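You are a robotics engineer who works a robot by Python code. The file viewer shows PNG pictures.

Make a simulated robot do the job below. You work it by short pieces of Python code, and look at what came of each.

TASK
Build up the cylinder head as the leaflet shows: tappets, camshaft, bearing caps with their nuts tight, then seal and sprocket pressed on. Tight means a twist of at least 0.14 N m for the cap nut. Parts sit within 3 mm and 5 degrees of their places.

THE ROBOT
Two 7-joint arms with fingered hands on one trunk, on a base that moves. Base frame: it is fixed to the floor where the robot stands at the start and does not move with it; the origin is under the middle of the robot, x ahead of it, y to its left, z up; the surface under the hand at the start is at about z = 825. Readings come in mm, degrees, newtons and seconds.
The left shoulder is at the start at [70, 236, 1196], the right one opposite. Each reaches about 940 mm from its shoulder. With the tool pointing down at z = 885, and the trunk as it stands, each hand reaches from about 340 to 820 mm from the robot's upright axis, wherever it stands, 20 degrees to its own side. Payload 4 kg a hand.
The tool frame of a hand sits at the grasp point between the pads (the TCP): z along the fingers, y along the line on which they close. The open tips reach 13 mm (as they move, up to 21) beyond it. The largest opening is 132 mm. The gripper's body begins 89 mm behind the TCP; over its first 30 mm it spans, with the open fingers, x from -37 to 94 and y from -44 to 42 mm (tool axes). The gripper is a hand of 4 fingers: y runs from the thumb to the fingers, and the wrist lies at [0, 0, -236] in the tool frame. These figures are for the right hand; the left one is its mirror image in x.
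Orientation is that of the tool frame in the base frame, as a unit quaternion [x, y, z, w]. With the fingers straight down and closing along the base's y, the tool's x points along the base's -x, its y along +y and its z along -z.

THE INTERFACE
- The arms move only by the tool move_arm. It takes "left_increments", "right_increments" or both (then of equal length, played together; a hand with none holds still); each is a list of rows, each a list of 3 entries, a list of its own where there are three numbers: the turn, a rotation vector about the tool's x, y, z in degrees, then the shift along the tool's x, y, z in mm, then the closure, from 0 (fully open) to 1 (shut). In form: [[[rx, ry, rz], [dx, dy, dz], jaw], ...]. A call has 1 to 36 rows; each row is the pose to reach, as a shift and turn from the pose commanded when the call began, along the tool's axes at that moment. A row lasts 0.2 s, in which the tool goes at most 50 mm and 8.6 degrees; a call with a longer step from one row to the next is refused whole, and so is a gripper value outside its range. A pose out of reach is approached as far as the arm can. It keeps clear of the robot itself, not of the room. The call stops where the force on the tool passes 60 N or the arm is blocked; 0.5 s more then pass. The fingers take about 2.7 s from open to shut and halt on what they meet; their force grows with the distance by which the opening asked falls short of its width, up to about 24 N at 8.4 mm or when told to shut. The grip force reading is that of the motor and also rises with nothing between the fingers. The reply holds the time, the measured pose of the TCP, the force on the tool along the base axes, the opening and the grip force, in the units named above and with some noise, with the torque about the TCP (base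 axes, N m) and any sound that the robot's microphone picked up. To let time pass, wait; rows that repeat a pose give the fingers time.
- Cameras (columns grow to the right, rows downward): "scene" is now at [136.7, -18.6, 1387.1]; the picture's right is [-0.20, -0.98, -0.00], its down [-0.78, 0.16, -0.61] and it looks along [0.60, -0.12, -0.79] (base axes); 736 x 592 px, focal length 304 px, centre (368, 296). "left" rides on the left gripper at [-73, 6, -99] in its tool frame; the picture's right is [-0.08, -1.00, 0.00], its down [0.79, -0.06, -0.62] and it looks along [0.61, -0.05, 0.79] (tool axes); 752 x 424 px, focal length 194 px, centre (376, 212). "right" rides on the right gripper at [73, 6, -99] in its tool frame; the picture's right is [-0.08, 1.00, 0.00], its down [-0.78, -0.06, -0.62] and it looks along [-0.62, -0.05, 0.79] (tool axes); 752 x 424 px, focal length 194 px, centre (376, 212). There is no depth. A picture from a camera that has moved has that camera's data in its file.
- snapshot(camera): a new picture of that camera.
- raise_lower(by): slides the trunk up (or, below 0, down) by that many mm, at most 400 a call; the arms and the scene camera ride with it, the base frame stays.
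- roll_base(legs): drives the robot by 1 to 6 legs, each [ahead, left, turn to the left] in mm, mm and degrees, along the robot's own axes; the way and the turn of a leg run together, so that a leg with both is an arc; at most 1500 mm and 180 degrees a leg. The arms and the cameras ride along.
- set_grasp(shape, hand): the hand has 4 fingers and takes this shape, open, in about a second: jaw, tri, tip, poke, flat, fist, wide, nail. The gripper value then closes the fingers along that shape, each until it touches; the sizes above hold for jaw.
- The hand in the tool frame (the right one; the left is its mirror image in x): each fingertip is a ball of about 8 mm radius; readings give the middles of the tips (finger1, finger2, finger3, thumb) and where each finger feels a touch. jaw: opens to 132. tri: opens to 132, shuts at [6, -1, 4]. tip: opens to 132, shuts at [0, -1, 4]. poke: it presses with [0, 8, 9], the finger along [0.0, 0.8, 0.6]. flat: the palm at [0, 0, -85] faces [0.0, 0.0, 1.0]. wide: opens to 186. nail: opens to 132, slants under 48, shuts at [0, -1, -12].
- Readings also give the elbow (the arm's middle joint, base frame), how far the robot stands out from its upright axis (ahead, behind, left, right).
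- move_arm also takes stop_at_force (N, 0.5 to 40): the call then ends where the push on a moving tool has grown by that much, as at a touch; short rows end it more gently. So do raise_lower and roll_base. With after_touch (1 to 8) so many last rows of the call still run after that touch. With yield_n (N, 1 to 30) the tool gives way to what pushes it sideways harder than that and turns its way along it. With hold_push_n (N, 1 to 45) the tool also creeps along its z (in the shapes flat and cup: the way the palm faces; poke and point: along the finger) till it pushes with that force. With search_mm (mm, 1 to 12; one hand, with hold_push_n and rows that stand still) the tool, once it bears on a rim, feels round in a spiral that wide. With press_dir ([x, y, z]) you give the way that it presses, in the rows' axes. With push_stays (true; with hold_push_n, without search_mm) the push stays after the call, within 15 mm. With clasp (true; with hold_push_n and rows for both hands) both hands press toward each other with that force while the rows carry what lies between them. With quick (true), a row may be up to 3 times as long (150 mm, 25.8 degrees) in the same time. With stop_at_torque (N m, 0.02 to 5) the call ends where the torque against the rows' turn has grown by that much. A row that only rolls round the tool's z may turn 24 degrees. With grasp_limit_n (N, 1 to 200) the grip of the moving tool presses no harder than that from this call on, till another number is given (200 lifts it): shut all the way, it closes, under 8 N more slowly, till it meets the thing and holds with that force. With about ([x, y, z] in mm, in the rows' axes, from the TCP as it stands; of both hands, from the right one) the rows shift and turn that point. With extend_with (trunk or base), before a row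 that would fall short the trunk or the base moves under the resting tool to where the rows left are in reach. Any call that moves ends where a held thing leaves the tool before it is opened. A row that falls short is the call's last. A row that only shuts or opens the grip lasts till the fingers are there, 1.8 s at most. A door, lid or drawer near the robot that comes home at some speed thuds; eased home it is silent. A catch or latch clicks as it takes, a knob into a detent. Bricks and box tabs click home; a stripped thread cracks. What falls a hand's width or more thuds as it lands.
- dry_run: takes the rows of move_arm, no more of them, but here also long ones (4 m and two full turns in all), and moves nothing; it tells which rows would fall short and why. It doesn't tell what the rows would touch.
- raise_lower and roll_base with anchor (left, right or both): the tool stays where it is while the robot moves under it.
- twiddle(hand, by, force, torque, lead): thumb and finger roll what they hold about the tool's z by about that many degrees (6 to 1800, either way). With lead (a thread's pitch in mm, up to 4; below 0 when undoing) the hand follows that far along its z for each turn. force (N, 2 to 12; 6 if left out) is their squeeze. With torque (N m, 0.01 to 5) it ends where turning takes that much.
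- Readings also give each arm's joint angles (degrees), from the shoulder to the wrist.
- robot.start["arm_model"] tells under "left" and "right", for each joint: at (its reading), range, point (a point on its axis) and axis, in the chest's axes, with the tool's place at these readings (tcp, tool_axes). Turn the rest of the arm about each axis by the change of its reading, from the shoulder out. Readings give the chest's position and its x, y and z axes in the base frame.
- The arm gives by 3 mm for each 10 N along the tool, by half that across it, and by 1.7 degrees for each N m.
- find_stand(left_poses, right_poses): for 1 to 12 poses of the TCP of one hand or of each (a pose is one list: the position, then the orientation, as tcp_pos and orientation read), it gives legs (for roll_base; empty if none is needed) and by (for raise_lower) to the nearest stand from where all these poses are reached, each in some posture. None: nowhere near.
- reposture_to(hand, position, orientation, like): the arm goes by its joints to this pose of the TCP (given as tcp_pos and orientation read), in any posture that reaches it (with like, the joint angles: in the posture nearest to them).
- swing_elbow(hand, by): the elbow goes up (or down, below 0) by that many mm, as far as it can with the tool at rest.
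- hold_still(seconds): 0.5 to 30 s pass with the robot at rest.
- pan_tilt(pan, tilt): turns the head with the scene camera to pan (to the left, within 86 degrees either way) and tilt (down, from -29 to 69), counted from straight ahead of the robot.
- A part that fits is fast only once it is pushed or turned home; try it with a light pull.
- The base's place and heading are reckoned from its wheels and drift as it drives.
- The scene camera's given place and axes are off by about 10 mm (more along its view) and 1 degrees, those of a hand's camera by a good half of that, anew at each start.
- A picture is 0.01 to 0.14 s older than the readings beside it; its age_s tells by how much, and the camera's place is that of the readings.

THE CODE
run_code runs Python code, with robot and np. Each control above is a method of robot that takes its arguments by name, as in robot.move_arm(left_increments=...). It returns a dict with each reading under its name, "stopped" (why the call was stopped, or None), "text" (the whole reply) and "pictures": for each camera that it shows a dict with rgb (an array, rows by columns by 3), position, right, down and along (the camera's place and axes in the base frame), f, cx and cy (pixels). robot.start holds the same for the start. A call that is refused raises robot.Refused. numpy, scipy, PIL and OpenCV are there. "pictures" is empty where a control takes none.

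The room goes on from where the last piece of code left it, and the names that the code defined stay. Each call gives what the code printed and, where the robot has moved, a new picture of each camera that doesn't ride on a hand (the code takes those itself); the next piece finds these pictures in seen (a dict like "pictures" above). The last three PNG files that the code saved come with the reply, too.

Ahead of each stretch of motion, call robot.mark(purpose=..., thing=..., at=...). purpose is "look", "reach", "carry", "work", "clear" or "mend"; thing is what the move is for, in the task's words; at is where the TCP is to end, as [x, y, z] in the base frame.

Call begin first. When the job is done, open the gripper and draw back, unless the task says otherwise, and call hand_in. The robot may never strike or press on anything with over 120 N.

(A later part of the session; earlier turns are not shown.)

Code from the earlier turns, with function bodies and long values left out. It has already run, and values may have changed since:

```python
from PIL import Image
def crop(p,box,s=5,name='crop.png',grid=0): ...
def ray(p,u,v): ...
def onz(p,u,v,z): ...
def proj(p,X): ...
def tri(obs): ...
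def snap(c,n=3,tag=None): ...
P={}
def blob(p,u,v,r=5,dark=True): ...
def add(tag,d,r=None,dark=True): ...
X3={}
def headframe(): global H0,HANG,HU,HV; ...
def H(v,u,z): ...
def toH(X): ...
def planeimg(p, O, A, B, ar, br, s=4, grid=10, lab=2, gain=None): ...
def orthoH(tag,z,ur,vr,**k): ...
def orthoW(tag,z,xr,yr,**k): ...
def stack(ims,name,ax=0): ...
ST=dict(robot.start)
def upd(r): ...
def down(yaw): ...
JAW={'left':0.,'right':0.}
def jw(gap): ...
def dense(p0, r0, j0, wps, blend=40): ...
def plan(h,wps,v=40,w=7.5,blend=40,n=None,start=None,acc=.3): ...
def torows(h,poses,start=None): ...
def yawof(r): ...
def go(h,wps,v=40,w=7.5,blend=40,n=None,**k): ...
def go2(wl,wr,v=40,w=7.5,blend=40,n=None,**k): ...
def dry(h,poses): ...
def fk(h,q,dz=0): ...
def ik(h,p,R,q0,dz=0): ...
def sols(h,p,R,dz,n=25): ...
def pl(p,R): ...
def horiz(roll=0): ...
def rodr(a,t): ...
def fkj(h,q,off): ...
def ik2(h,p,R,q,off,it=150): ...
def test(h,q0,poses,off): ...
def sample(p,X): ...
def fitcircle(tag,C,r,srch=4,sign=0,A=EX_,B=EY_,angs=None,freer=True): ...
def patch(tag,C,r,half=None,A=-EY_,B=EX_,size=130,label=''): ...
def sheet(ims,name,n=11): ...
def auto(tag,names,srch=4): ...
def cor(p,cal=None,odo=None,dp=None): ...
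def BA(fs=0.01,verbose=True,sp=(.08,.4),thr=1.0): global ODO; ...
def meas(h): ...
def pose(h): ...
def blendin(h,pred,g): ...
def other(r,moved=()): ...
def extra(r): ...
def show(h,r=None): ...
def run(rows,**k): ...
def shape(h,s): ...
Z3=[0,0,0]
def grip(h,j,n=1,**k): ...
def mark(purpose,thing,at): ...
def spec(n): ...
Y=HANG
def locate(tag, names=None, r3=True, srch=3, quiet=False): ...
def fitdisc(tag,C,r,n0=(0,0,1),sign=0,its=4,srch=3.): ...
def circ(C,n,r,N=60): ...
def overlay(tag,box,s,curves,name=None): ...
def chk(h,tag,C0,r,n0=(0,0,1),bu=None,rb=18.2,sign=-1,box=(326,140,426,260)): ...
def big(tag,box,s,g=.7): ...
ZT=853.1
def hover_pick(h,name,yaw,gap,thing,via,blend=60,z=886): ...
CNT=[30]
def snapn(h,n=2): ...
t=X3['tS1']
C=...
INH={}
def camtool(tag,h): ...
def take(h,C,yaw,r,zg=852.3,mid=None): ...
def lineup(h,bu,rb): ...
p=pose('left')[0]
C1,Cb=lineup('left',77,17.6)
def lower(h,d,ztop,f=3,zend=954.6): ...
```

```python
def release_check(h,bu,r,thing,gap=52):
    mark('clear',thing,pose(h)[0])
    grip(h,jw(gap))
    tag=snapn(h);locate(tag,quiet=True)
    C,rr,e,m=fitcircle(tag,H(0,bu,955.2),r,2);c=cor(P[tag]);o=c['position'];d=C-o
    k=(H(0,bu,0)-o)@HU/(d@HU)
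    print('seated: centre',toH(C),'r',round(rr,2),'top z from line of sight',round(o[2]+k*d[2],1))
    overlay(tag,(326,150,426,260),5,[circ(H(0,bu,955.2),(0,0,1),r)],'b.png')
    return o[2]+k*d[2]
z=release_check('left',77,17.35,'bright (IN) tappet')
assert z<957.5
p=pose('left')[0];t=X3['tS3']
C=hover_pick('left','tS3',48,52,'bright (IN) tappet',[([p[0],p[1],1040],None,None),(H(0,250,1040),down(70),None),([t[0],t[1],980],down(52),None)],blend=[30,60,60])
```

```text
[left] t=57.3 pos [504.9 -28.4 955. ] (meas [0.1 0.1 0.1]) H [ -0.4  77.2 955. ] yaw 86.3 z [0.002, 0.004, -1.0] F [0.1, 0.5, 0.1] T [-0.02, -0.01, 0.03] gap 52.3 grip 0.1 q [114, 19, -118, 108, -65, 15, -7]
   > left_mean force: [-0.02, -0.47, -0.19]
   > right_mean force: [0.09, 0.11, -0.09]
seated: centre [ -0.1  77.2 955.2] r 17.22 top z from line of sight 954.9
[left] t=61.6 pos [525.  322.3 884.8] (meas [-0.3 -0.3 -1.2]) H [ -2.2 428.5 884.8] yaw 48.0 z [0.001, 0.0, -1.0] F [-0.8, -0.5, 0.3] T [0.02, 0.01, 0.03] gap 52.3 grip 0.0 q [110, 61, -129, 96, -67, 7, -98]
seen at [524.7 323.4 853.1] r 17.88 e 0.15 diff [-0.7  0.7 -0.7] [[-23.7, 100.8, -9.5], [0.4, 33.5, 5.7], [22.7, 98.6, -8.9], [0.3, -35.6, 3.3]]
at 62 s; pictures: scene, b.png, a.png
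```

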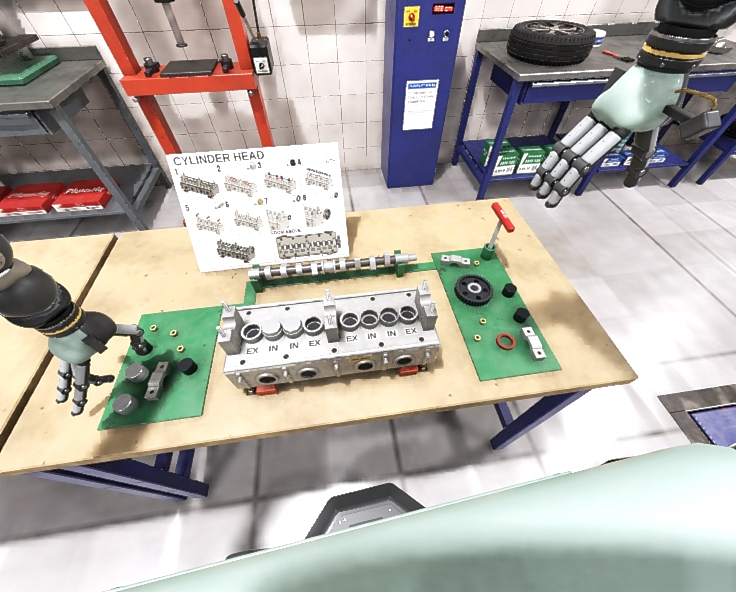

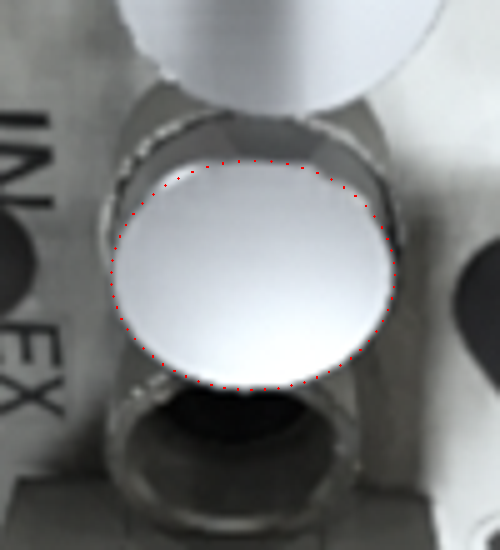

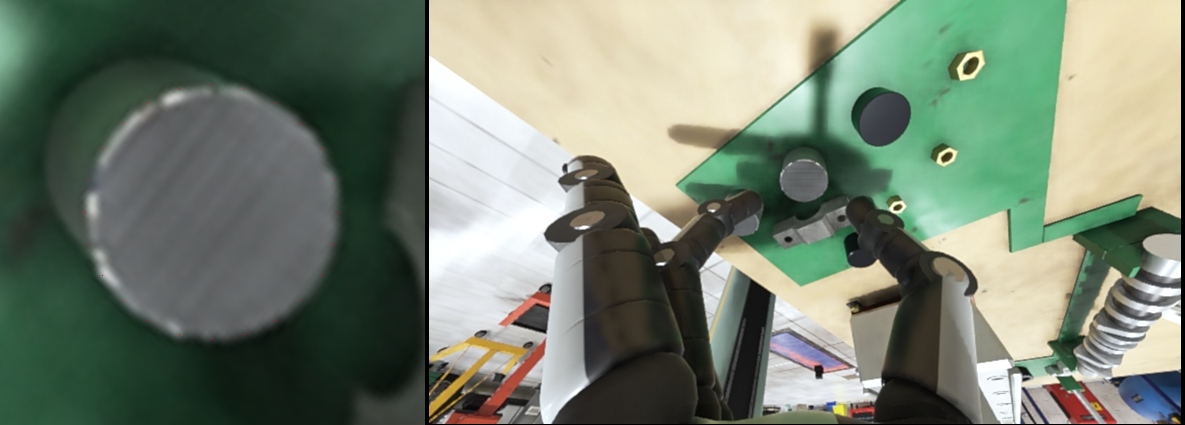

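```python
take('left',C,48,17.35)
p=pose('left')[0]
mark('carry','bright (IN) tappet',H(0,-77,955))
go('left',[([p[0],p[1],930],None,None),(H(0,270,1052),down(65),None),(H(0.6,-77,1052),down(90+Y),None),(H(0.6,-77,976),down(90+Y),None)],blend=[40,60,45],v=44)
C1,Cb=lineup('left',-77,17.6)
```

```text
[left] t=62.8 pos [524.1 323.2 852. ] (meas [-0.2 -0.5 -0.3]) H [ -3.2 429.4 852. ] yaw 48.0 z [0.001, 0.0, -1.0] F [-0.2, 0.2, 0.1] T [-0.04, 0.0, -0.01] gap 52.3 grip 0.1 q [102, 61, -124, 94, -66, 4, -100]
before closing, in tool [ 0.8 -1.4 -1.1] 17.81 0.23
[left] t=64.5 pos [523.9 323.2 851.7] (meas [-0.2 -0.  -0.3]) H [ -3.4 429.3 851.7] yaw 48.0 z [0.001, 0.001, -1.0] F [-0.2, 0.1, -0.1] T [0.03, 0.02, 0.0] gap 31.6 grip 19.7 q [102, 61, -124, 94, -66, 4, -100]
   > left_mean force: [-0.04, -0.11, 0.21]
   > left_touch: [-, [-1.2, 17.6, 4.3], -, [-0.6, -18.2, 3.4]]
   > right_mean force: [-0.04, 0.07, -0.29]
in tool [ 0.9 -0.9 -1.4] 17.63 0.32 cam above top {'dz': np.float64(95.03307914258983), 'r': 17.35, 'uv': array([375.7, 209.5])}
[left] t=69.5 pos [ 496.3 -182.3  976.2] (meas [0.  0.1 0.2]) H [  0.6 -76.9 976.2] yaw 86.5 z [-0.003, -0.001, -1.0] F [0.1, 0.3, -1.3] T [-0.03, 0.04, 0.01] gap 31.2 grip 20.2 q [112, -2, -111, 91, -67, 22, 0]
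   > left_touch: [-, [-1.5, 17.1, 3.9], -, [-1.3, -18.5, 3.5]]
locate L39 ['F4', 'F5', 'N4', 'N5'] shift [-0.8  0.4  0.2] rot [-0.0, -0.01, -0.04] rms 0.11
L39 top [  1.6 -78.4 977.4] r 17.68 0.29 moved in hand [ 0.3 -0.   0. ] bottom arc [  1.8 -77.8 951.4] 0.26
at 70 s; pictures: scene, a.png
```

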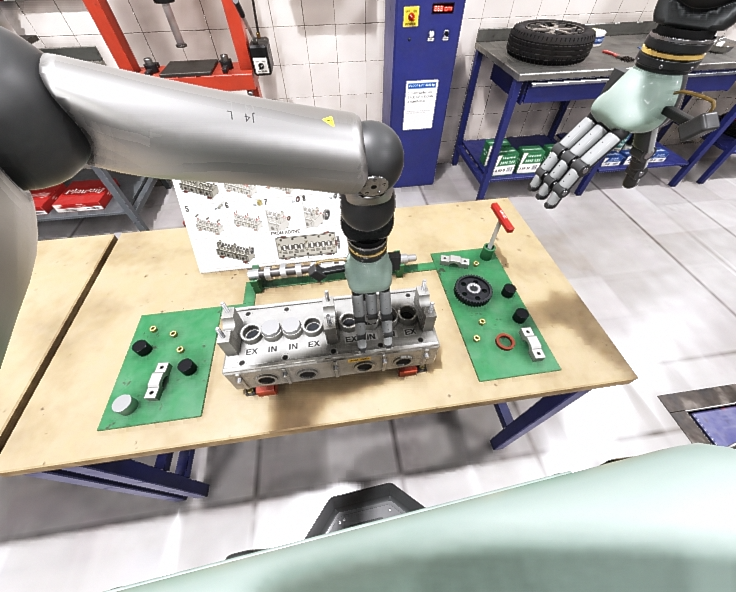

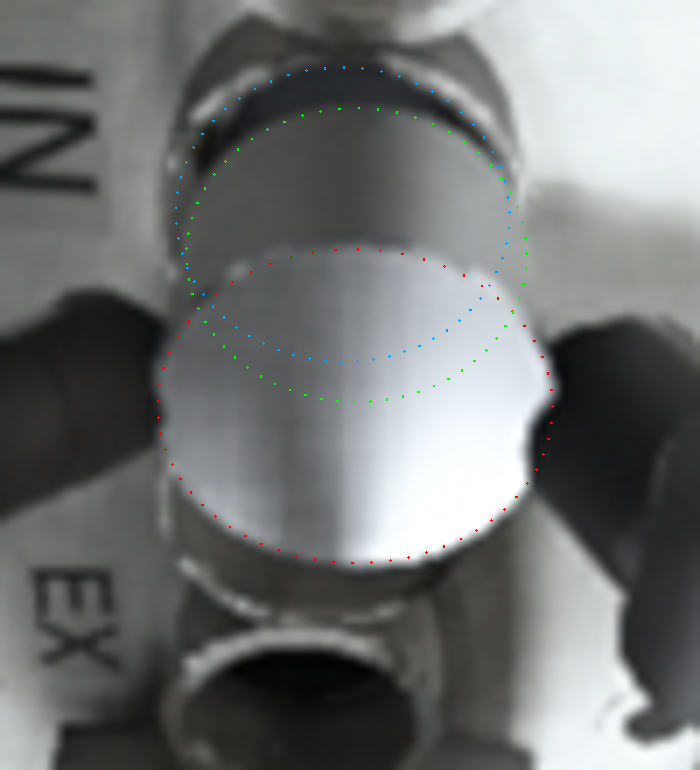

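```python
zt=lower('left',0.0*HU-1.8*HV,C1[2])
```

```text
[left] t=71.2 pos [ 496.1 -182.9  966. ] (meas [0. 0. 0.]) H [  0.4 -77.5 966. ] yaw 86.5 z [-0.006, -0.003, -1.0] F [-1.1, 0.1, 0.4] T [0.01, -0.02, -0.02] gap 31.3 grip 20.1 q [112, -3, -113, 92, -65, 22, 1]
   > left_touch: [-, [-1.0, 16.3, 3.6], -, [-1.4, -17.0, 3.0]]
   > stopped in row 6 (left hand): the force on the tool changed by as much as was asked; the commanded pose now lies on the row's line, as far along as the tool got
   STOPPED stopped in row 6 (left hand): the force on the tool changed by as much as was asked; the commanded pose now lies on the row's line, as far along as the tool got
top now about 967.2
at 71 s; pictures: scene
```

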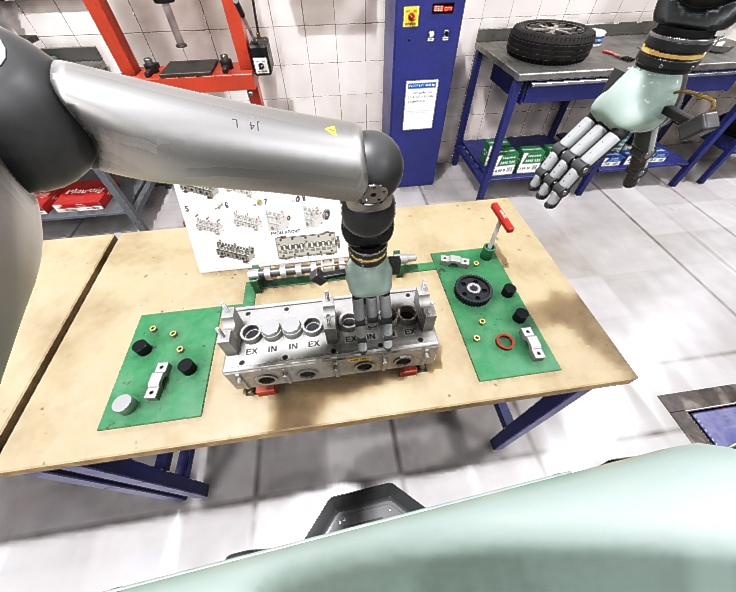

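```python
C1,Cb=lineup('left',-77,17.6)
```

```text
locate L40 ['F4', 'F5', 'N4', 'N5'] shift [-0.4  0.5  1.6] rot [-0.06, -0.02, -0.02] rms 0.06
L40 top [  0.5 -79.2 967.3] r 17.72 0.25 moved in hand [ 0.2 -0.2  0. ] bottom arc [  0.4 -77.8 941.3] 0.26
at 71 s; pictures: a.png
```

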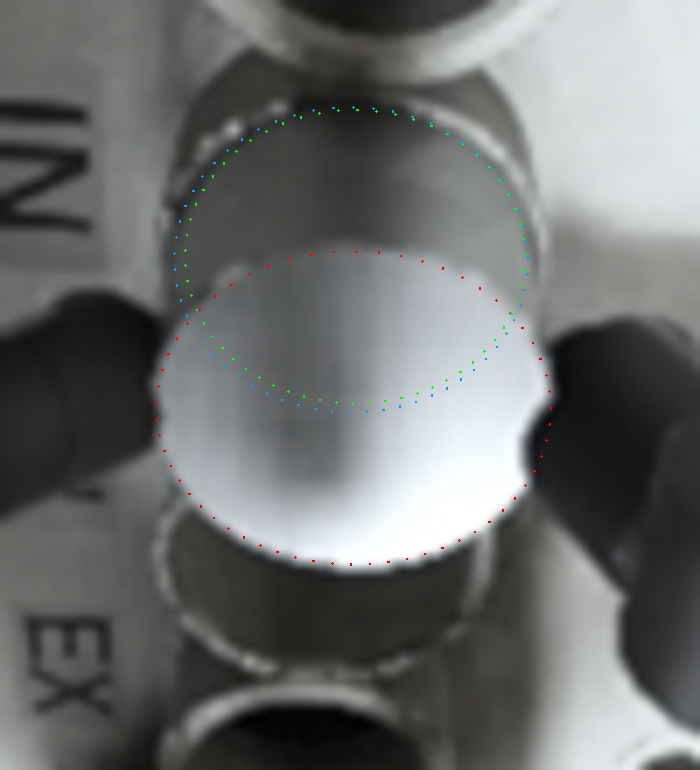

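```python
def twist_in(h,d,push=4,amp=10):
    p,R=pose(h);dl=R.inv().apply(d).tolist()
    rows=[[[0,0,a],dl,1.0] for a in(0,amp*.6,amp,amp*.4,-amp*.4,-amp,-amp*.5,0)]
    return run({h:rows},hold_push_n=push)
z0=pose('left')[0][2]
twist_in('left',-.7*HV+.6*HU)
print('top about',C1[2]-(z0-pose('left')[0][2]))
C1,Cb=lineup('left',-77,17.6)
```

```text
[left] t=73.2 pos [ 495.4 -182.2  956.7] (meas [0. 0. 0.]) H [ -0.3 -76.9 956.7] yaw 86.6 z [-0.004, -0.007, -1.0] F [2.3, -2.7, 0.1] T [-0.04, -0.02, 0.03] gap 31.5 grip 20.2 q [111, -2, -112, 92, -66, 20, 1]
   > left_touch: [-, [-0.6, 17.4, 3.6], -, [-0.4, -17.7, 2.5]]
top about 958.0250628980017
locate L41 ['F4', 'F5', 'N4', 'N5'] shift [-0.3  0.9  0.8] rot [-0.03, 0.0, 0.0] rms 0.12
L41 top [ -0.1 -79.1 958.7] r 17.9 0.36 moved in hand [ 0.2 -0.6  0. ] bottom arc [  0.2 -80.5 932.7] 0.31
at 73 s; pictures: scene, a.png
```

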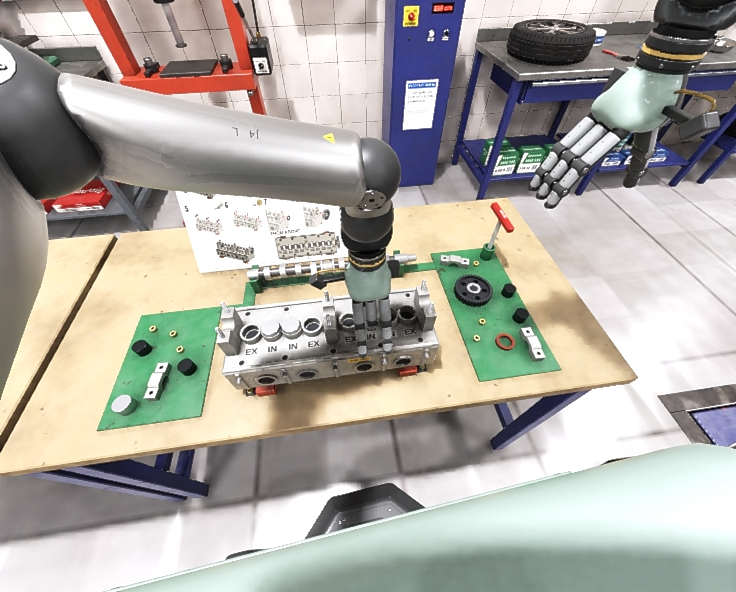

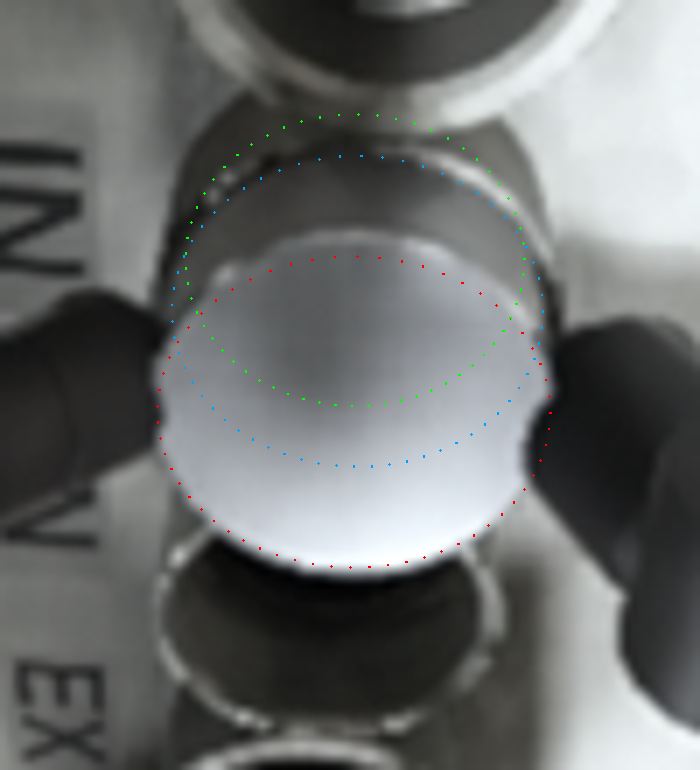

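```python
z=release_check('left',-77.2,17.35,'bright (IN) tappet')
```

```text
[left] t=74.7 pos [ 495.2 -181.8  957.2] (meas [-0.2  0.4  0.4]) H [ -0.5 -76.5 957.2] yaw 86.5 z [-0.004, -0.006, -1.0] F [0.5, 0.4, 0.2] T [0.0, 0.01, 0.0] gap 52.8 grip 0.1 q [111, -3, -112, 92, -66, 20, 1]
   > left_mean force: [0.5, -0.91, -0.08]
   > right_mean force: [0.09, 0.05, 0.13]
seated: centre [ -0.1 -77.2 955.2] r 17.34 top z from line of sight 955.1
at 75 s; pictures: scene, b.png
```

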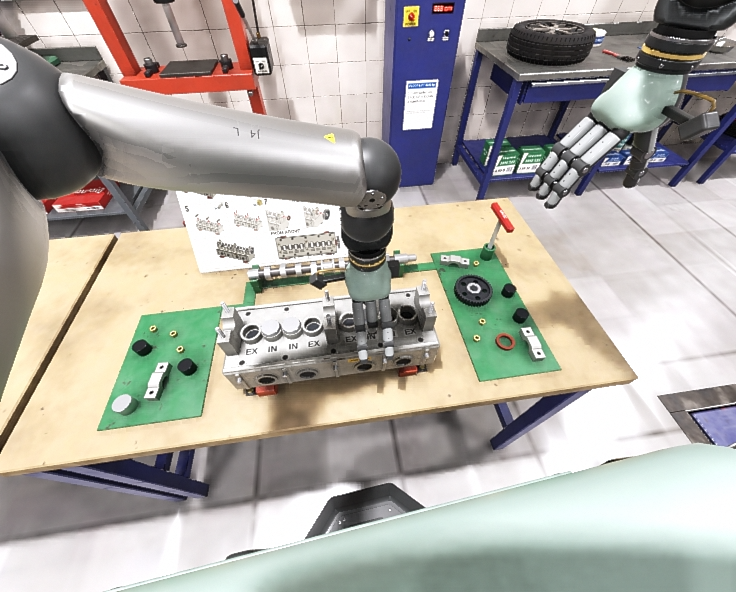

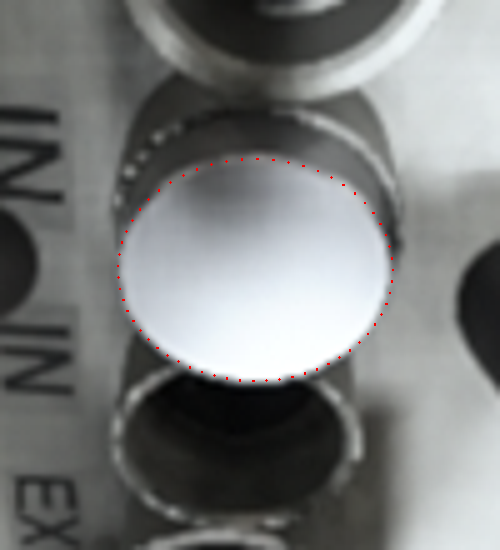

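```python
p=pose('left')[0];t=X3['tS2']
C=hover_pick('left','tS2',90+Y,52,'bright (IN) tappet',[([p[0],p[1],1042],None,None),(H(-20,265,1042),None,None),([t[0],t[1],960],None,None)],blend=[30,60,50],z=886)
take('left',C,90+Y,17.35,zg=853)
p=pose('left')[0]
mark('carry','bright (IN) tappet',H(0,-117,955))
go('left',[([p[0],p[1],930],None,None),(H(-20,270,1052),None,None),(H(0,-116.5,1052),down(90+Y),None),(H(0,-116.5,975),down(90+Y),None)],blend=[40,60,45],v=44)
C1,Cb=lineup('left',-117.2,17.6)
```

```text
[left] t=79.7 pos [458.  327.8 886. ] (meas [0.4 0.3 0. ]) H [-69.4 429.8 886. ] yaw 86.4 z [-0.001, 0.001, -1.0] F [-0.3, 0.0, 0.2] T [0.02, 0.0, 0.0] gap 52.9 grip 0.0 q [114, 71, -131, 109, -71, 1, -58]
seen at [457.9 326.7 853.1] r 17.75 e 0.23 diff [ 0.4 -0.8 -0.7] [[-22.7, 100.8, -10.0], [-0.1, 34.1, 5.6], [23.2, 102.0, -11.8], [0.5, -35.9, 2.5]]
[left] t=80.8 pos [457.3 326.9 854.5] (meas [0.  0.2 1.4]) H [-70.1 428.9 854.5] yaw 86.4 z [-0.001, 0.001, -1.0] F [0.0, -0.4, 0.4] T [0.0, 0.0, -0.01] gap 52.9 grip 0.1 q [107, 71, -128, 108, -68, -1, -59]
before closing, in tool [-0.1 -0.9  1.3] 17.69 0.23
[left] t=82.7 pos [457.3 326.9 855.2] (meas [ 0.  -0.   0.7]) H [-70.1 428.9 855.2] yaw 86.4 z [-0.0, 0.0, -1.0] F [0.3, 0.2, -0.1] T [-0.02, -0.03, -0.01] gap 31.6 grip 20.1 q [107, 71, -128, 108, -68, -1, -59]
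   > left_mean force: [0.05, -0.16, 0.11]
   > left_touch: [-, [-0.2, 15.9, 4.3], -, [-0.2, -18.7, 5.6]]
   > right_mean force: [-0.13, -0.09, 0.1]
in tool [ 0.2 -3.   2.1] 17.82 0.3 cam above top {'dz': np.float64(99.42806954326318), 'r': 17.35, 'uv': array([377.6, 204.8])}
[left] t=87.8 pos [ 492.4 -221.5  973.8] (meas [-0.9  0.3 -1.2]) H [  -0.9 -116.3  973.8] yaw 86.4 z [0.001, 0.002, -1.0] F [0.5, 0.6, -0.1] T [-0.01, -0.01, 0.03] gap 31.4 grip 19.8 q [112, -9, -112, 86, -66, 24, 2]
   > left_touch: [-, [-0.4, 15.5, 4.2], -, [0.6, -19.2, 4.6]]
locate L46 ['F4', 'N4'] shift [-1.1 -0.2 -0.8] rot [0.0, -0.05, 0.02] rms 0.08
L46 top [  -0.1 -116.7  970.3] r 17.63 0.29 moved in hand [ 0.2 -0.4  0. ] bottom arc [   0.7 -115.7  944.3] 0.3
at 88 s; pictures: scene, a.png
```

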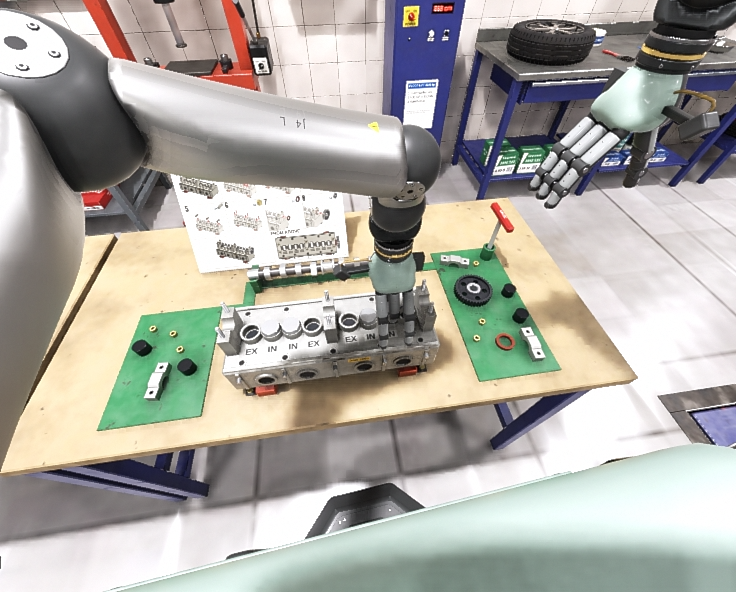

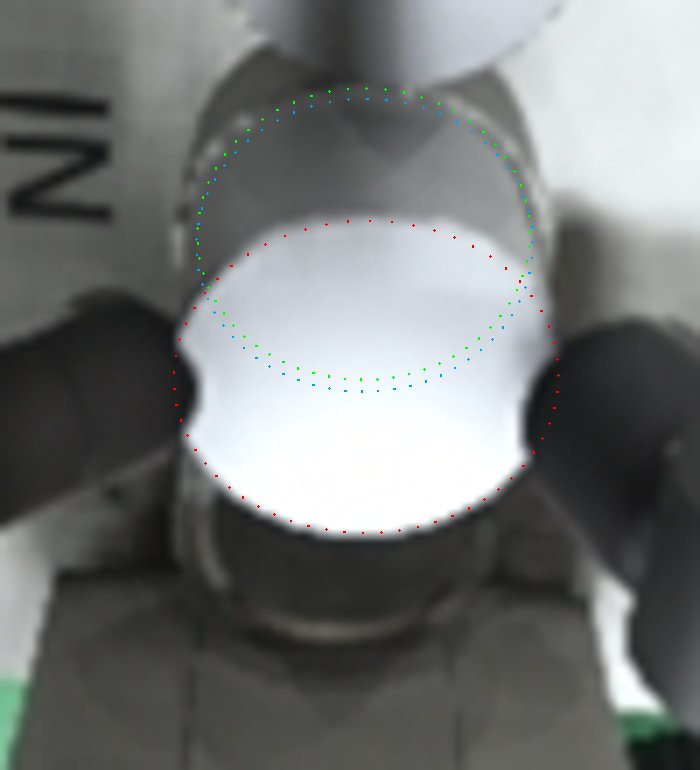

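```python
p,R=pose('left');q=p-1.5*HU-.4*HV
go('left',[(q,None,None),(q-[0,0,15],None,None)],v=4,blend=.3,stop_at_force=3)
print('top about',C1[2]+1-(p[2]-pose('left')[0][2]))
```

```text
[left] t=89.6 pos [ 490.3 -224.5  961.8] (meas [0. 0. 0.]) H [  -2.8 -119.4  961.8] yaw 86.2 z [0.007, 0.001, -1.0] F [-3.5, 1.0, 6.2] T [-0.03, -0.18, -0.03] gap 25.8 grip 19.6 q [111, -10, -112, 85, -66, 22, 2]
   > left_touch: [-, [0.4, 13.4, 5.8], -, [-1.9, -20.0, 11.0]]
   > stopped in row 6 (left hand): the force on the tool changed by as much as was asked; the commanded pose now lies on the row's line, as far along as the tool got
   STOPPED stopped in row 6 (left hand): the force on the tool changed by as much as was asked; the commanded pose now lies on the row's line, as far along as the tool got
top about 959.3523016210321
at 90 s; pictures: scene
```

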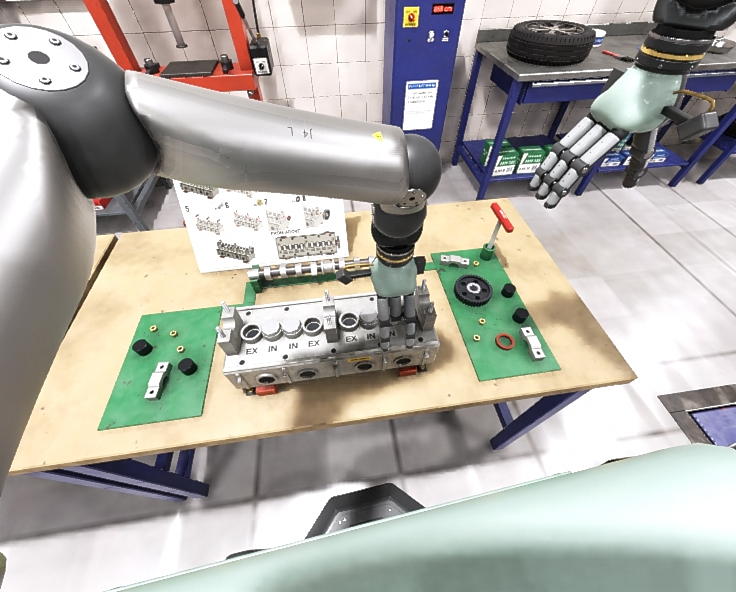

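```python
tag=snapn('left',3);locate(tag)
print(ST['left_fingertips'])
C,n,e=fitdisc(tag,H(0,-117.2,957),17.35,(0,0,1),0,srch=5,its=6)
print('top',toH(C),'tilt',np.degrees(np.arcsin([n@HV,n@HU])),e)
overlay(tag,(296,130,456,270),7,[circ(C,n,17.35),circ(H(0,-117.2,945.7),(0,0,1),17.6)],'a.png')
```

```text
locate L47 ['F4', 'N4'] shift [-1.3  1.1 -0.1] rot [0.03, -0.06, 0.05] rms 0.1
[[-23.5, 78.2, 3.2], [-0.1, 18.0, 4.2], [22.5, 78.2, 3.4], [-0.1, -19.2, 0.9]]
top [   2.  -116.8  959.6] tilt [ 7.2 -0.6] 0.09203081554217779
at 90 s; pictures: a.png
```

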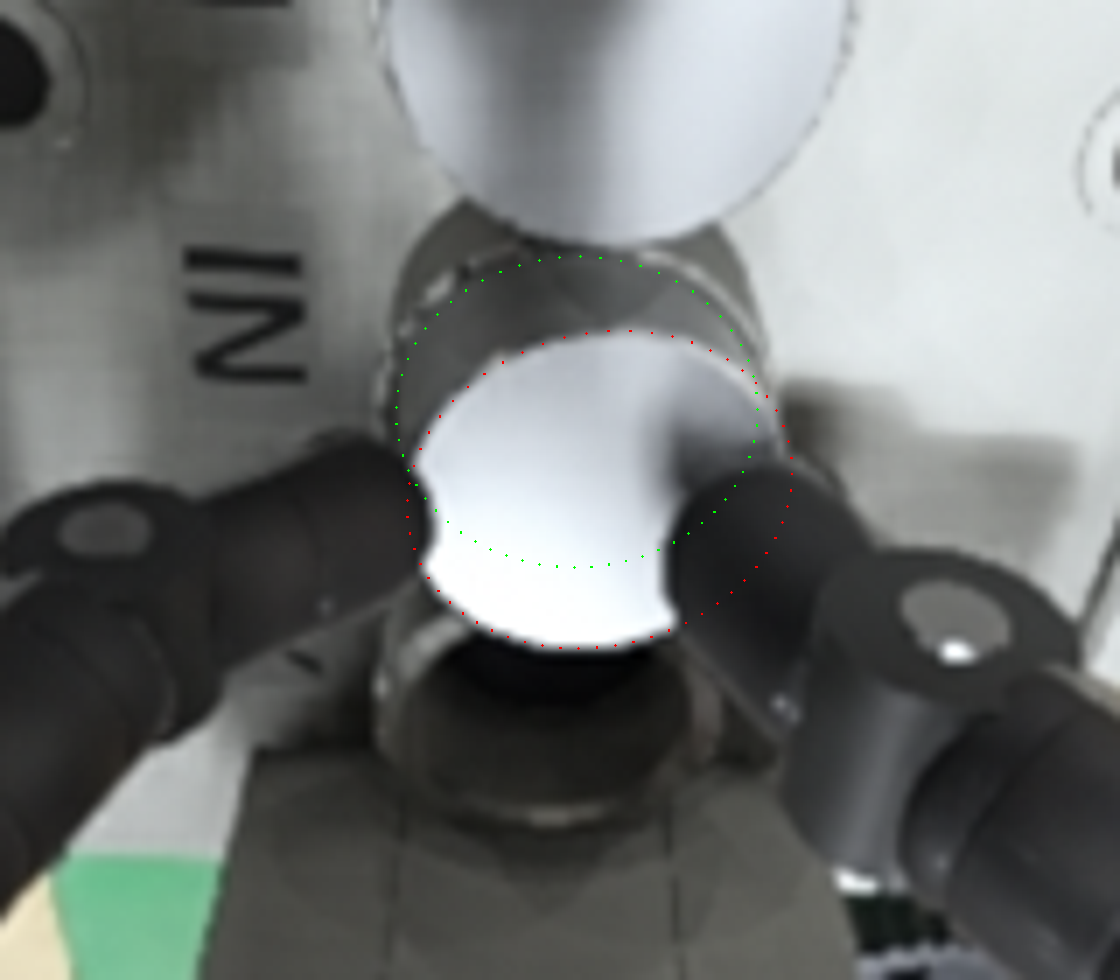

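```python
z=release_check('left',-117.2,17.35,'bright (IN) tappet',gap=48)
```

```text
[left] t=91.5 pos [ 490.1 -224.3  962.9] (meas [-0.1  0.2  1.1]) H [  -2.9 -119.3  962.9] yaw 86.2 z [0.006, 0.003, -1.0] F [-0.6, 0.2, 0.1] T [-0.03, -0.01, -0.01] gap 47.2 grip 0.1 q [111, -10, -112, 86, -66, 22, 2]
   > left_mean force: [-0.95, -0.02, 0.27]
   > right_mean force: [-0.19, 0.25, -0.1]
seated: centre [   0.2 -117.3  955.2] r 17.33 top z from line of sight 955.3
at 92 s; pictures: scene, b.png
```

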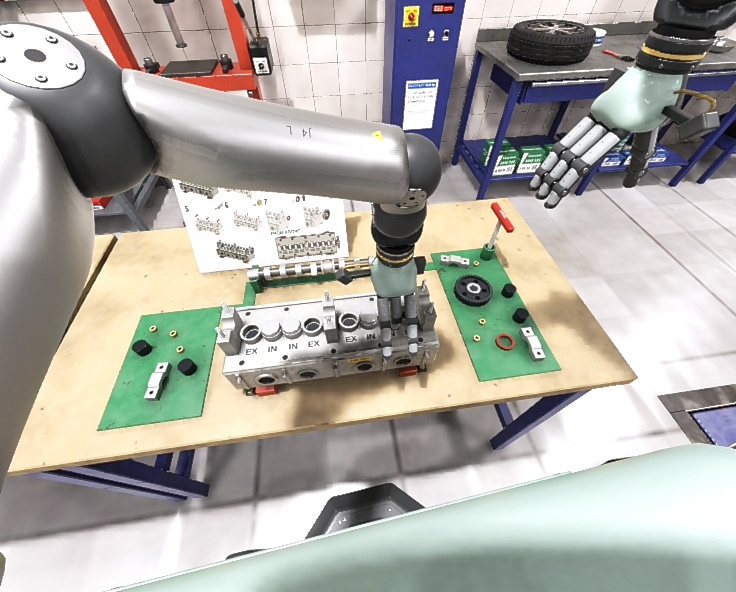

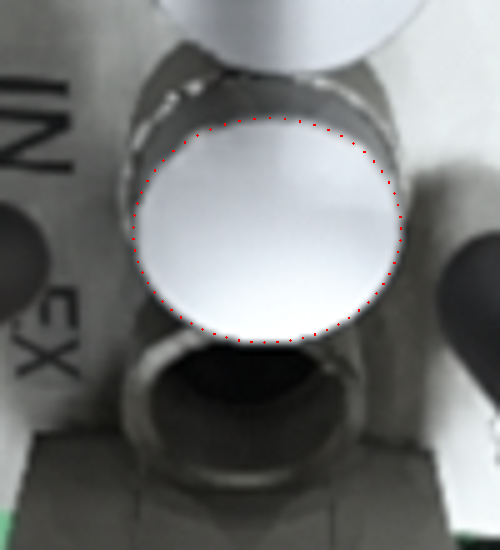

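```python
def take(h,C,yaw,r,zg=850.5,mid=None):
    R=down(yaw); q=np.array([C[0],C[1],zg])+R.apply([0,.6,0])
    go(h,([(q+[0,0,mid],R,None)] if mid else [])+[(q,R,None)],v=15,blend=6)
    tag=snapn(h,2);C1,rr,e,m=fitcircle(tag,[C[0],C[1],ZT],r,4);p,R=pose(h)
    off=R.inv().apply(C1-p);print('before closing, in tool',off,round(rr,2),round(e,2))
    assert abs(off[0])<3.5 and abs(off[1])<4
    d=[off[0] if abs(off[0])>1.2 else 0,0,p[2]-zg if p[2]-zg>1.2 else 0]
    run({h:([[Z3,d,JAW[h]]] if any(d) else [])+[[Z3,d,1.0]]},grasp_limit_n=20)
    tag=snapn(h,3);p,R=pose(h)
    C1,rr,e,m=fitcircle(tag,[C1[0],C1[1],ZT],r,3)
    c=cor(P[tag]);INH[h]=dict(dz=c['position'][2]-ZT,r=r,uv=proj(c,C1))
    print('in tool',R.inv().apply(C1-p),round(rr,2),round(e,2),'cam above top',INH[h])
    overlay(tag,(326,150,426,260),5,[circ(C1,(0,0,1),rr),circ(C1-[0,0,26],(0,0,1),rr)],'c.png')
    return tag
p=pose('left')[0];t=X3['tB1']
C=hover_pick('left','tB1',90+Y,48,'black (EX) tappet',[([p[0],p[1],1042],None,None),(H(0,255,1042),None,None),([t[0],t[1],970],None,None)],blend=[30,60,50],z=884)
```

```text
[left] t=95.8 pos [518.4 217.7 883. ] (meas [ 0.1  0.1 -1. ]) H [ -2.3 323.7 883. ] yaw 86.5 z [-0.003, 0.001, -1.0] F [0.2, 0.5, 0.1] T [0.03, -0.01, 0.01] gap 47.7 grip 0.0 q [107, 52, -126, 105, -66, 5, -43]
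seen at [519.  217.  853.1] r 15.07 e 0.26 diff [ 0.8 -0.5  0.3] [[-23.5, 101.2, -11.1], [0.5, 32.1, 6.0], [23.9, 101.8, -12.5], [0.0, -34.0, 3.2]]
at 96 s; pictures: scene, a.png
```

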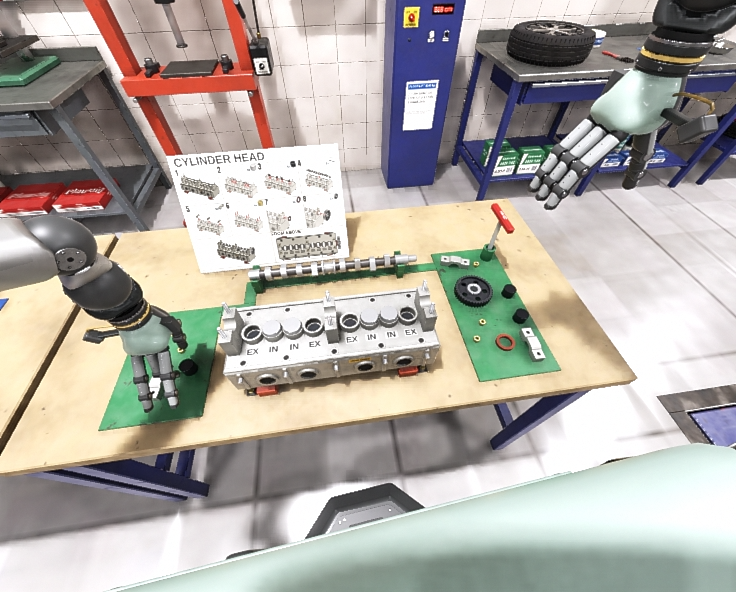

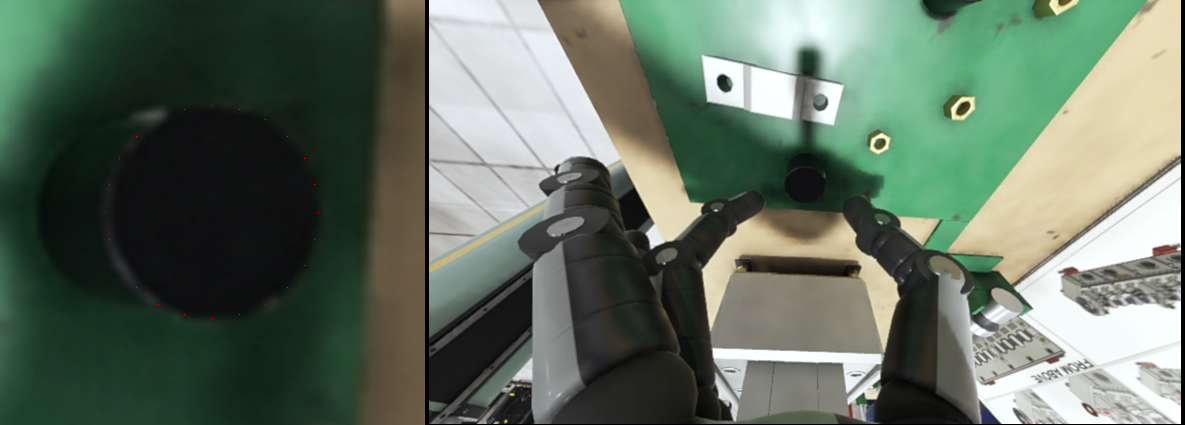

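```python
take('left',C,90+Y,15.2)
p=pose('left')[0]
mark('carry','black (EX) tappet',H(0,37,953))
go('left',[([p[0],p[1],1050],None,None),(H(0,37.3,1050),down(90+Y),None),(H(0,37.3,975),down(90+Y),None)],blend=[60,45],v=44)
C1,Cb=lineup('left',37,15.6)
```

```text
[left] t=97.7 pos [519.  216.6 850.5] (meas [ 0.6 -0.5 -0.1]) H [ -1.6 322.6 850.5] yaw 86.4 z [0.001, -0.0, -1.0] F [0.0, -0.1, -0.9] T [-0.03, 0.02, 0.02] gap 47.7 grip 0.1 q [100, 52, -122, 103, -65, 1, -44]
before closing, in tool [ 1.1  0.4 -2.7] 15.27 0.2
[left] t=99.4 pos [519.2 216.4 850.3] (meas [ 0.3 -0.2 -0.2]) H [ -1.3 322.4 850.3] yaw 86.5 z [0.002, -0.0, -1.0] F [-0.7, -0.1, 0.0] T [0.01, -0.03, -0.01] gap 26.2 grip 20.0 q [100, 52, -122, 103, -65, 1, -44]
   > left_mean force: [-0.09, 0.08, 0.09]
   > left_touch: [-, [-0.7, 15.7, 5.5], -, [0.0, -14.2, 2.7]]
   > right_mean force: [-0.06, 0.02, 0.16]
in tool [ 1.5  0.9 -2.8] 15.21 0.27 cam above top {'dz': np.float64(93.53820787008681), 'r': 15.2, 'uv': array([373.2, 211.8])}
[left] t=103.7 pos [502.6 -67.7 974.2] (meas [-0.3  0.6 -0.8]) H [ -0.3  37.9 974.2] yaw 86.5 z [-0.001, -0.001, -1.0] F [-0.2, -0.5, -1.3] T [-0.03, -0.02, 0.01] gap 25.9 grip 20.1 q [114, 15, -114, 106, -66, 17, -4]
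   > left_touch: [-, [-0.2, 16.7, 5.1], -, [-0.1, -14.0, 2.2]]
locate L52 ['F2', 'N2', 'N4', 'N5'] shift [-1.2 -0.6 -0.4] rot [-0.03, -0.01, -0.05] rms 0.18
L52 top [ -2.1  36.9 976.2] r 15.4 0.31 moved in hand [ 0.1 -0.4  0. ] bottom arc [ -2.2  38.6 950.2] 0.31
at 104 s; pictures: scene, c.png, a.png
```

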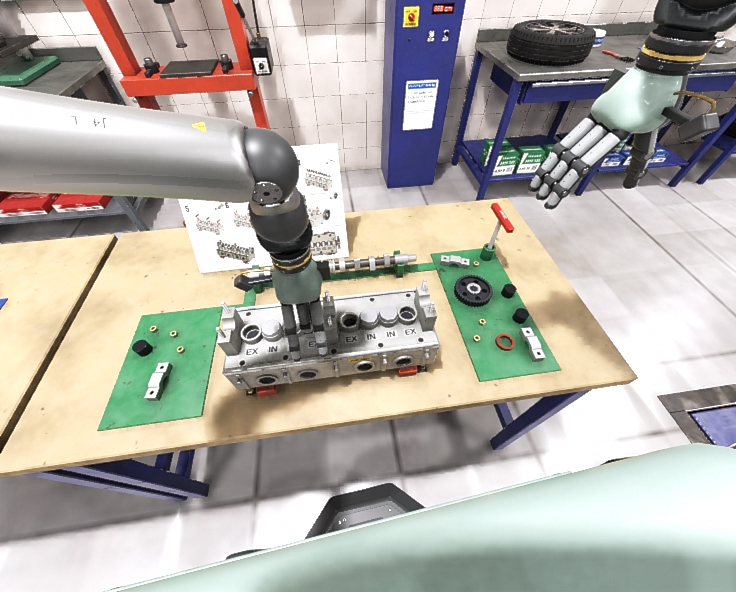

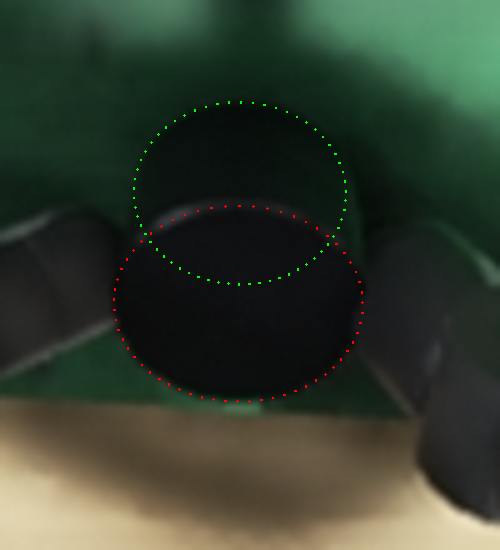

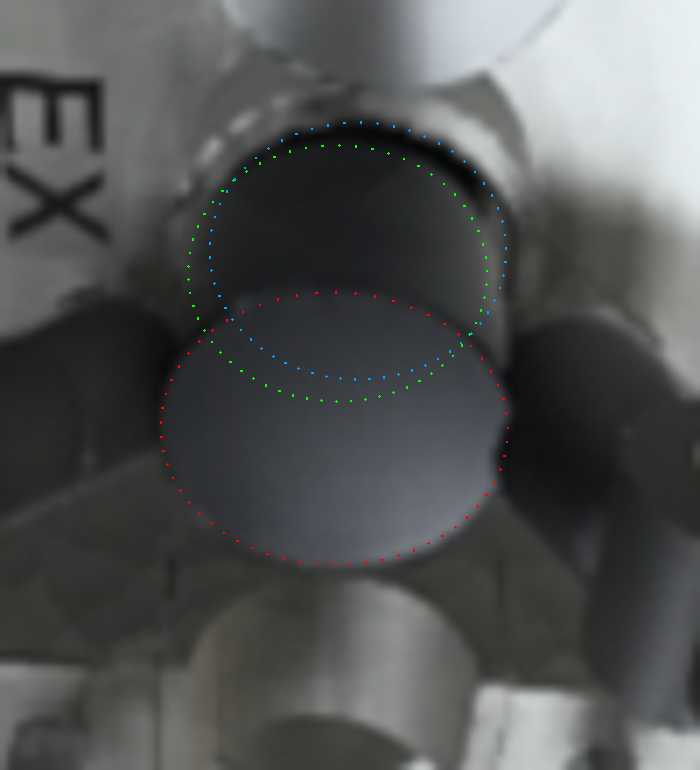

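```python
zt=lower('left',-0.4*HU+2.0*HV,C1[2],zend=958)
print(ST.get('left_touch'))
```

```text
[left] t=105.3 pos [503.5 -68.2 964.9] (meas [0. 0. 0.]) H [  0.7  37.4 964.9] yaw 86.6 z [-0.004, -0.004, -1.0] F [0.7, 0.1, -0.3] T [0.03, 0.02, -0.03] gap 25.5 grip 20.3 q [113, 15, -115, 105, -66, 17, -5]
   > left_touch: [-, [-0.2, 15.8, 4.8], -, [0.6, -14.1, 3.0]]
   > stopped in row 6 (left hand): the force on the tool changed by as much as was asked; the commanded pose now lies on the row's line, as far along as the tool got
   STOPPED stopped in row 6 (left hand): the force on the tool changed by as much as was asked; the commanded pose now lies on the row's line, as far along as the tool got
top now about 966.9
[None, [-0.2, 15.8, 4.8], None, [0.6, -14.1, 3.0]]
at 105 s; pictures: scene
```

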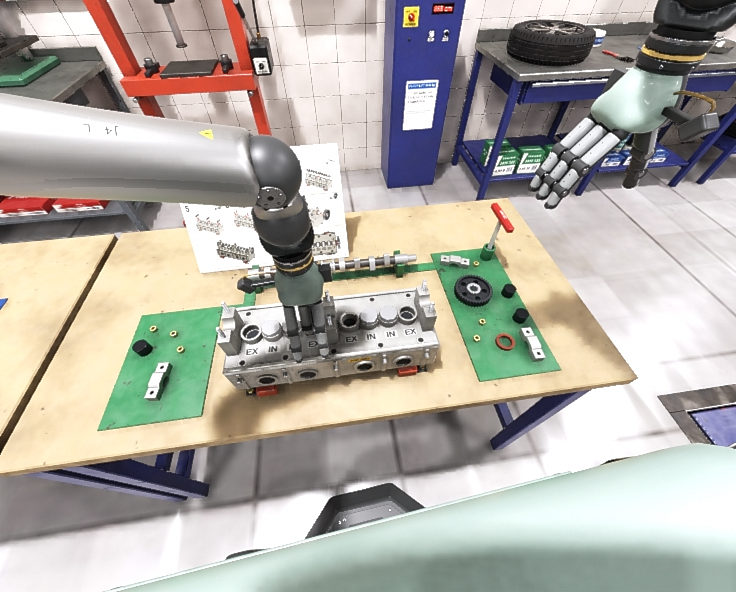

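```python
C1,Cb=lineup('left',37,15.6)
```

```text
locate L53 ['F2', 'N2'] shift [-0.8  0.8 -0.3] rot [0.03, -0.06, 0.03] rms 0.06
L53 top [  0.4  35.4 967.2] r 15.53 0.36 moved in hand [ 0.  -0.2  0. ] bottom arc [  0.1  35.9 941.2] 0.37
at 105 s; pictures: a.png
```

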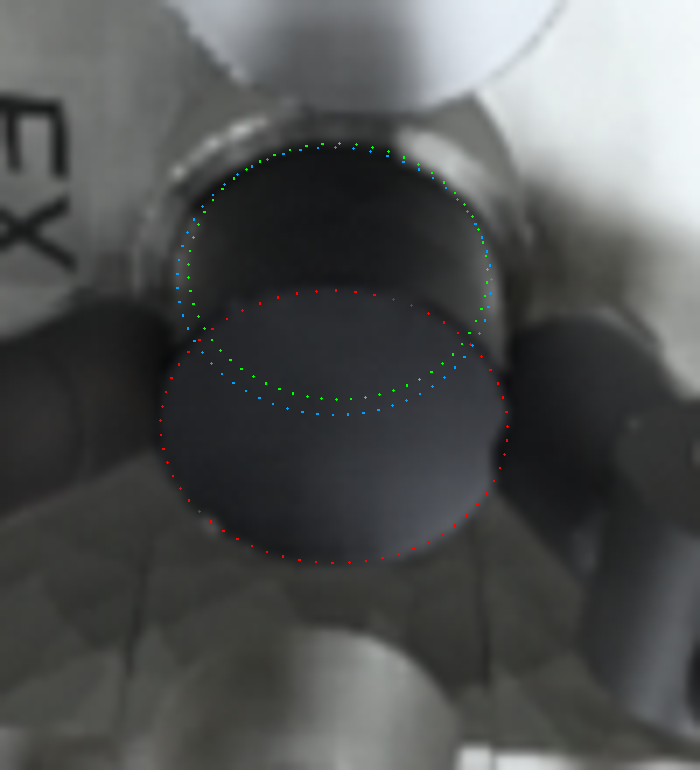

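```python
z0=pose('left')[0][2]
twist_in('left',-.4*HV+1.1*HU,amp=8)
zt=C1[2]-(z0-pose('left')[0][2]);print('top about',zt,ST.get('left_touch'))
if zt<963.5: z=release_check('left',37,15.3,'black (EX) tappet',gap=47)
else: lineup('left',37,15.6)
```

```text
[left] t=107.3 pos [504.6 -67.7 956.8] (meas [0. 0. 0.]) H [  1.7  38.  956.8] yaw 86.4 z [-0.006, -0.005, -1.0] F [-0.6, -3.6, 0.5] T [-0.06, 0.05, 0.04] gap 25.5 grip 19.5 q [111, 15, -115, 104, -66, 16, -5]
   > left_touch: [-, [-0.8, 16.4, 5.4], -, [0.3, -14.2, 2.6]]
top about 959.0965828572924 [None, [-0.8, 16.4, 5.4], None, [0.3, -14.2, 2.6]]
[left] t=109.0 pos [504.5 -66.9 957.1] (meas [-0.1  0.8  0.4]) H [  1.6  38.8 957.1] yaw 86.5 z [-0.004, -0.004, -1.0] F [-0.1, -0.2, -0.4] T [-0.01, -0.02, 0.01] gap 46.9 grip 0.0 q [111, 15, -115, 104, -66, 16, -5]
   > left_mean force: [-0.31, -1.09, 0.51]
   > right_mean force: [-0.07, 0.23, 0.08]
seated: centre [ -0.   37.7 955.2] r 15.17 top z from line of sight 954.3
at 109 s; pictures: scene, b.png
```

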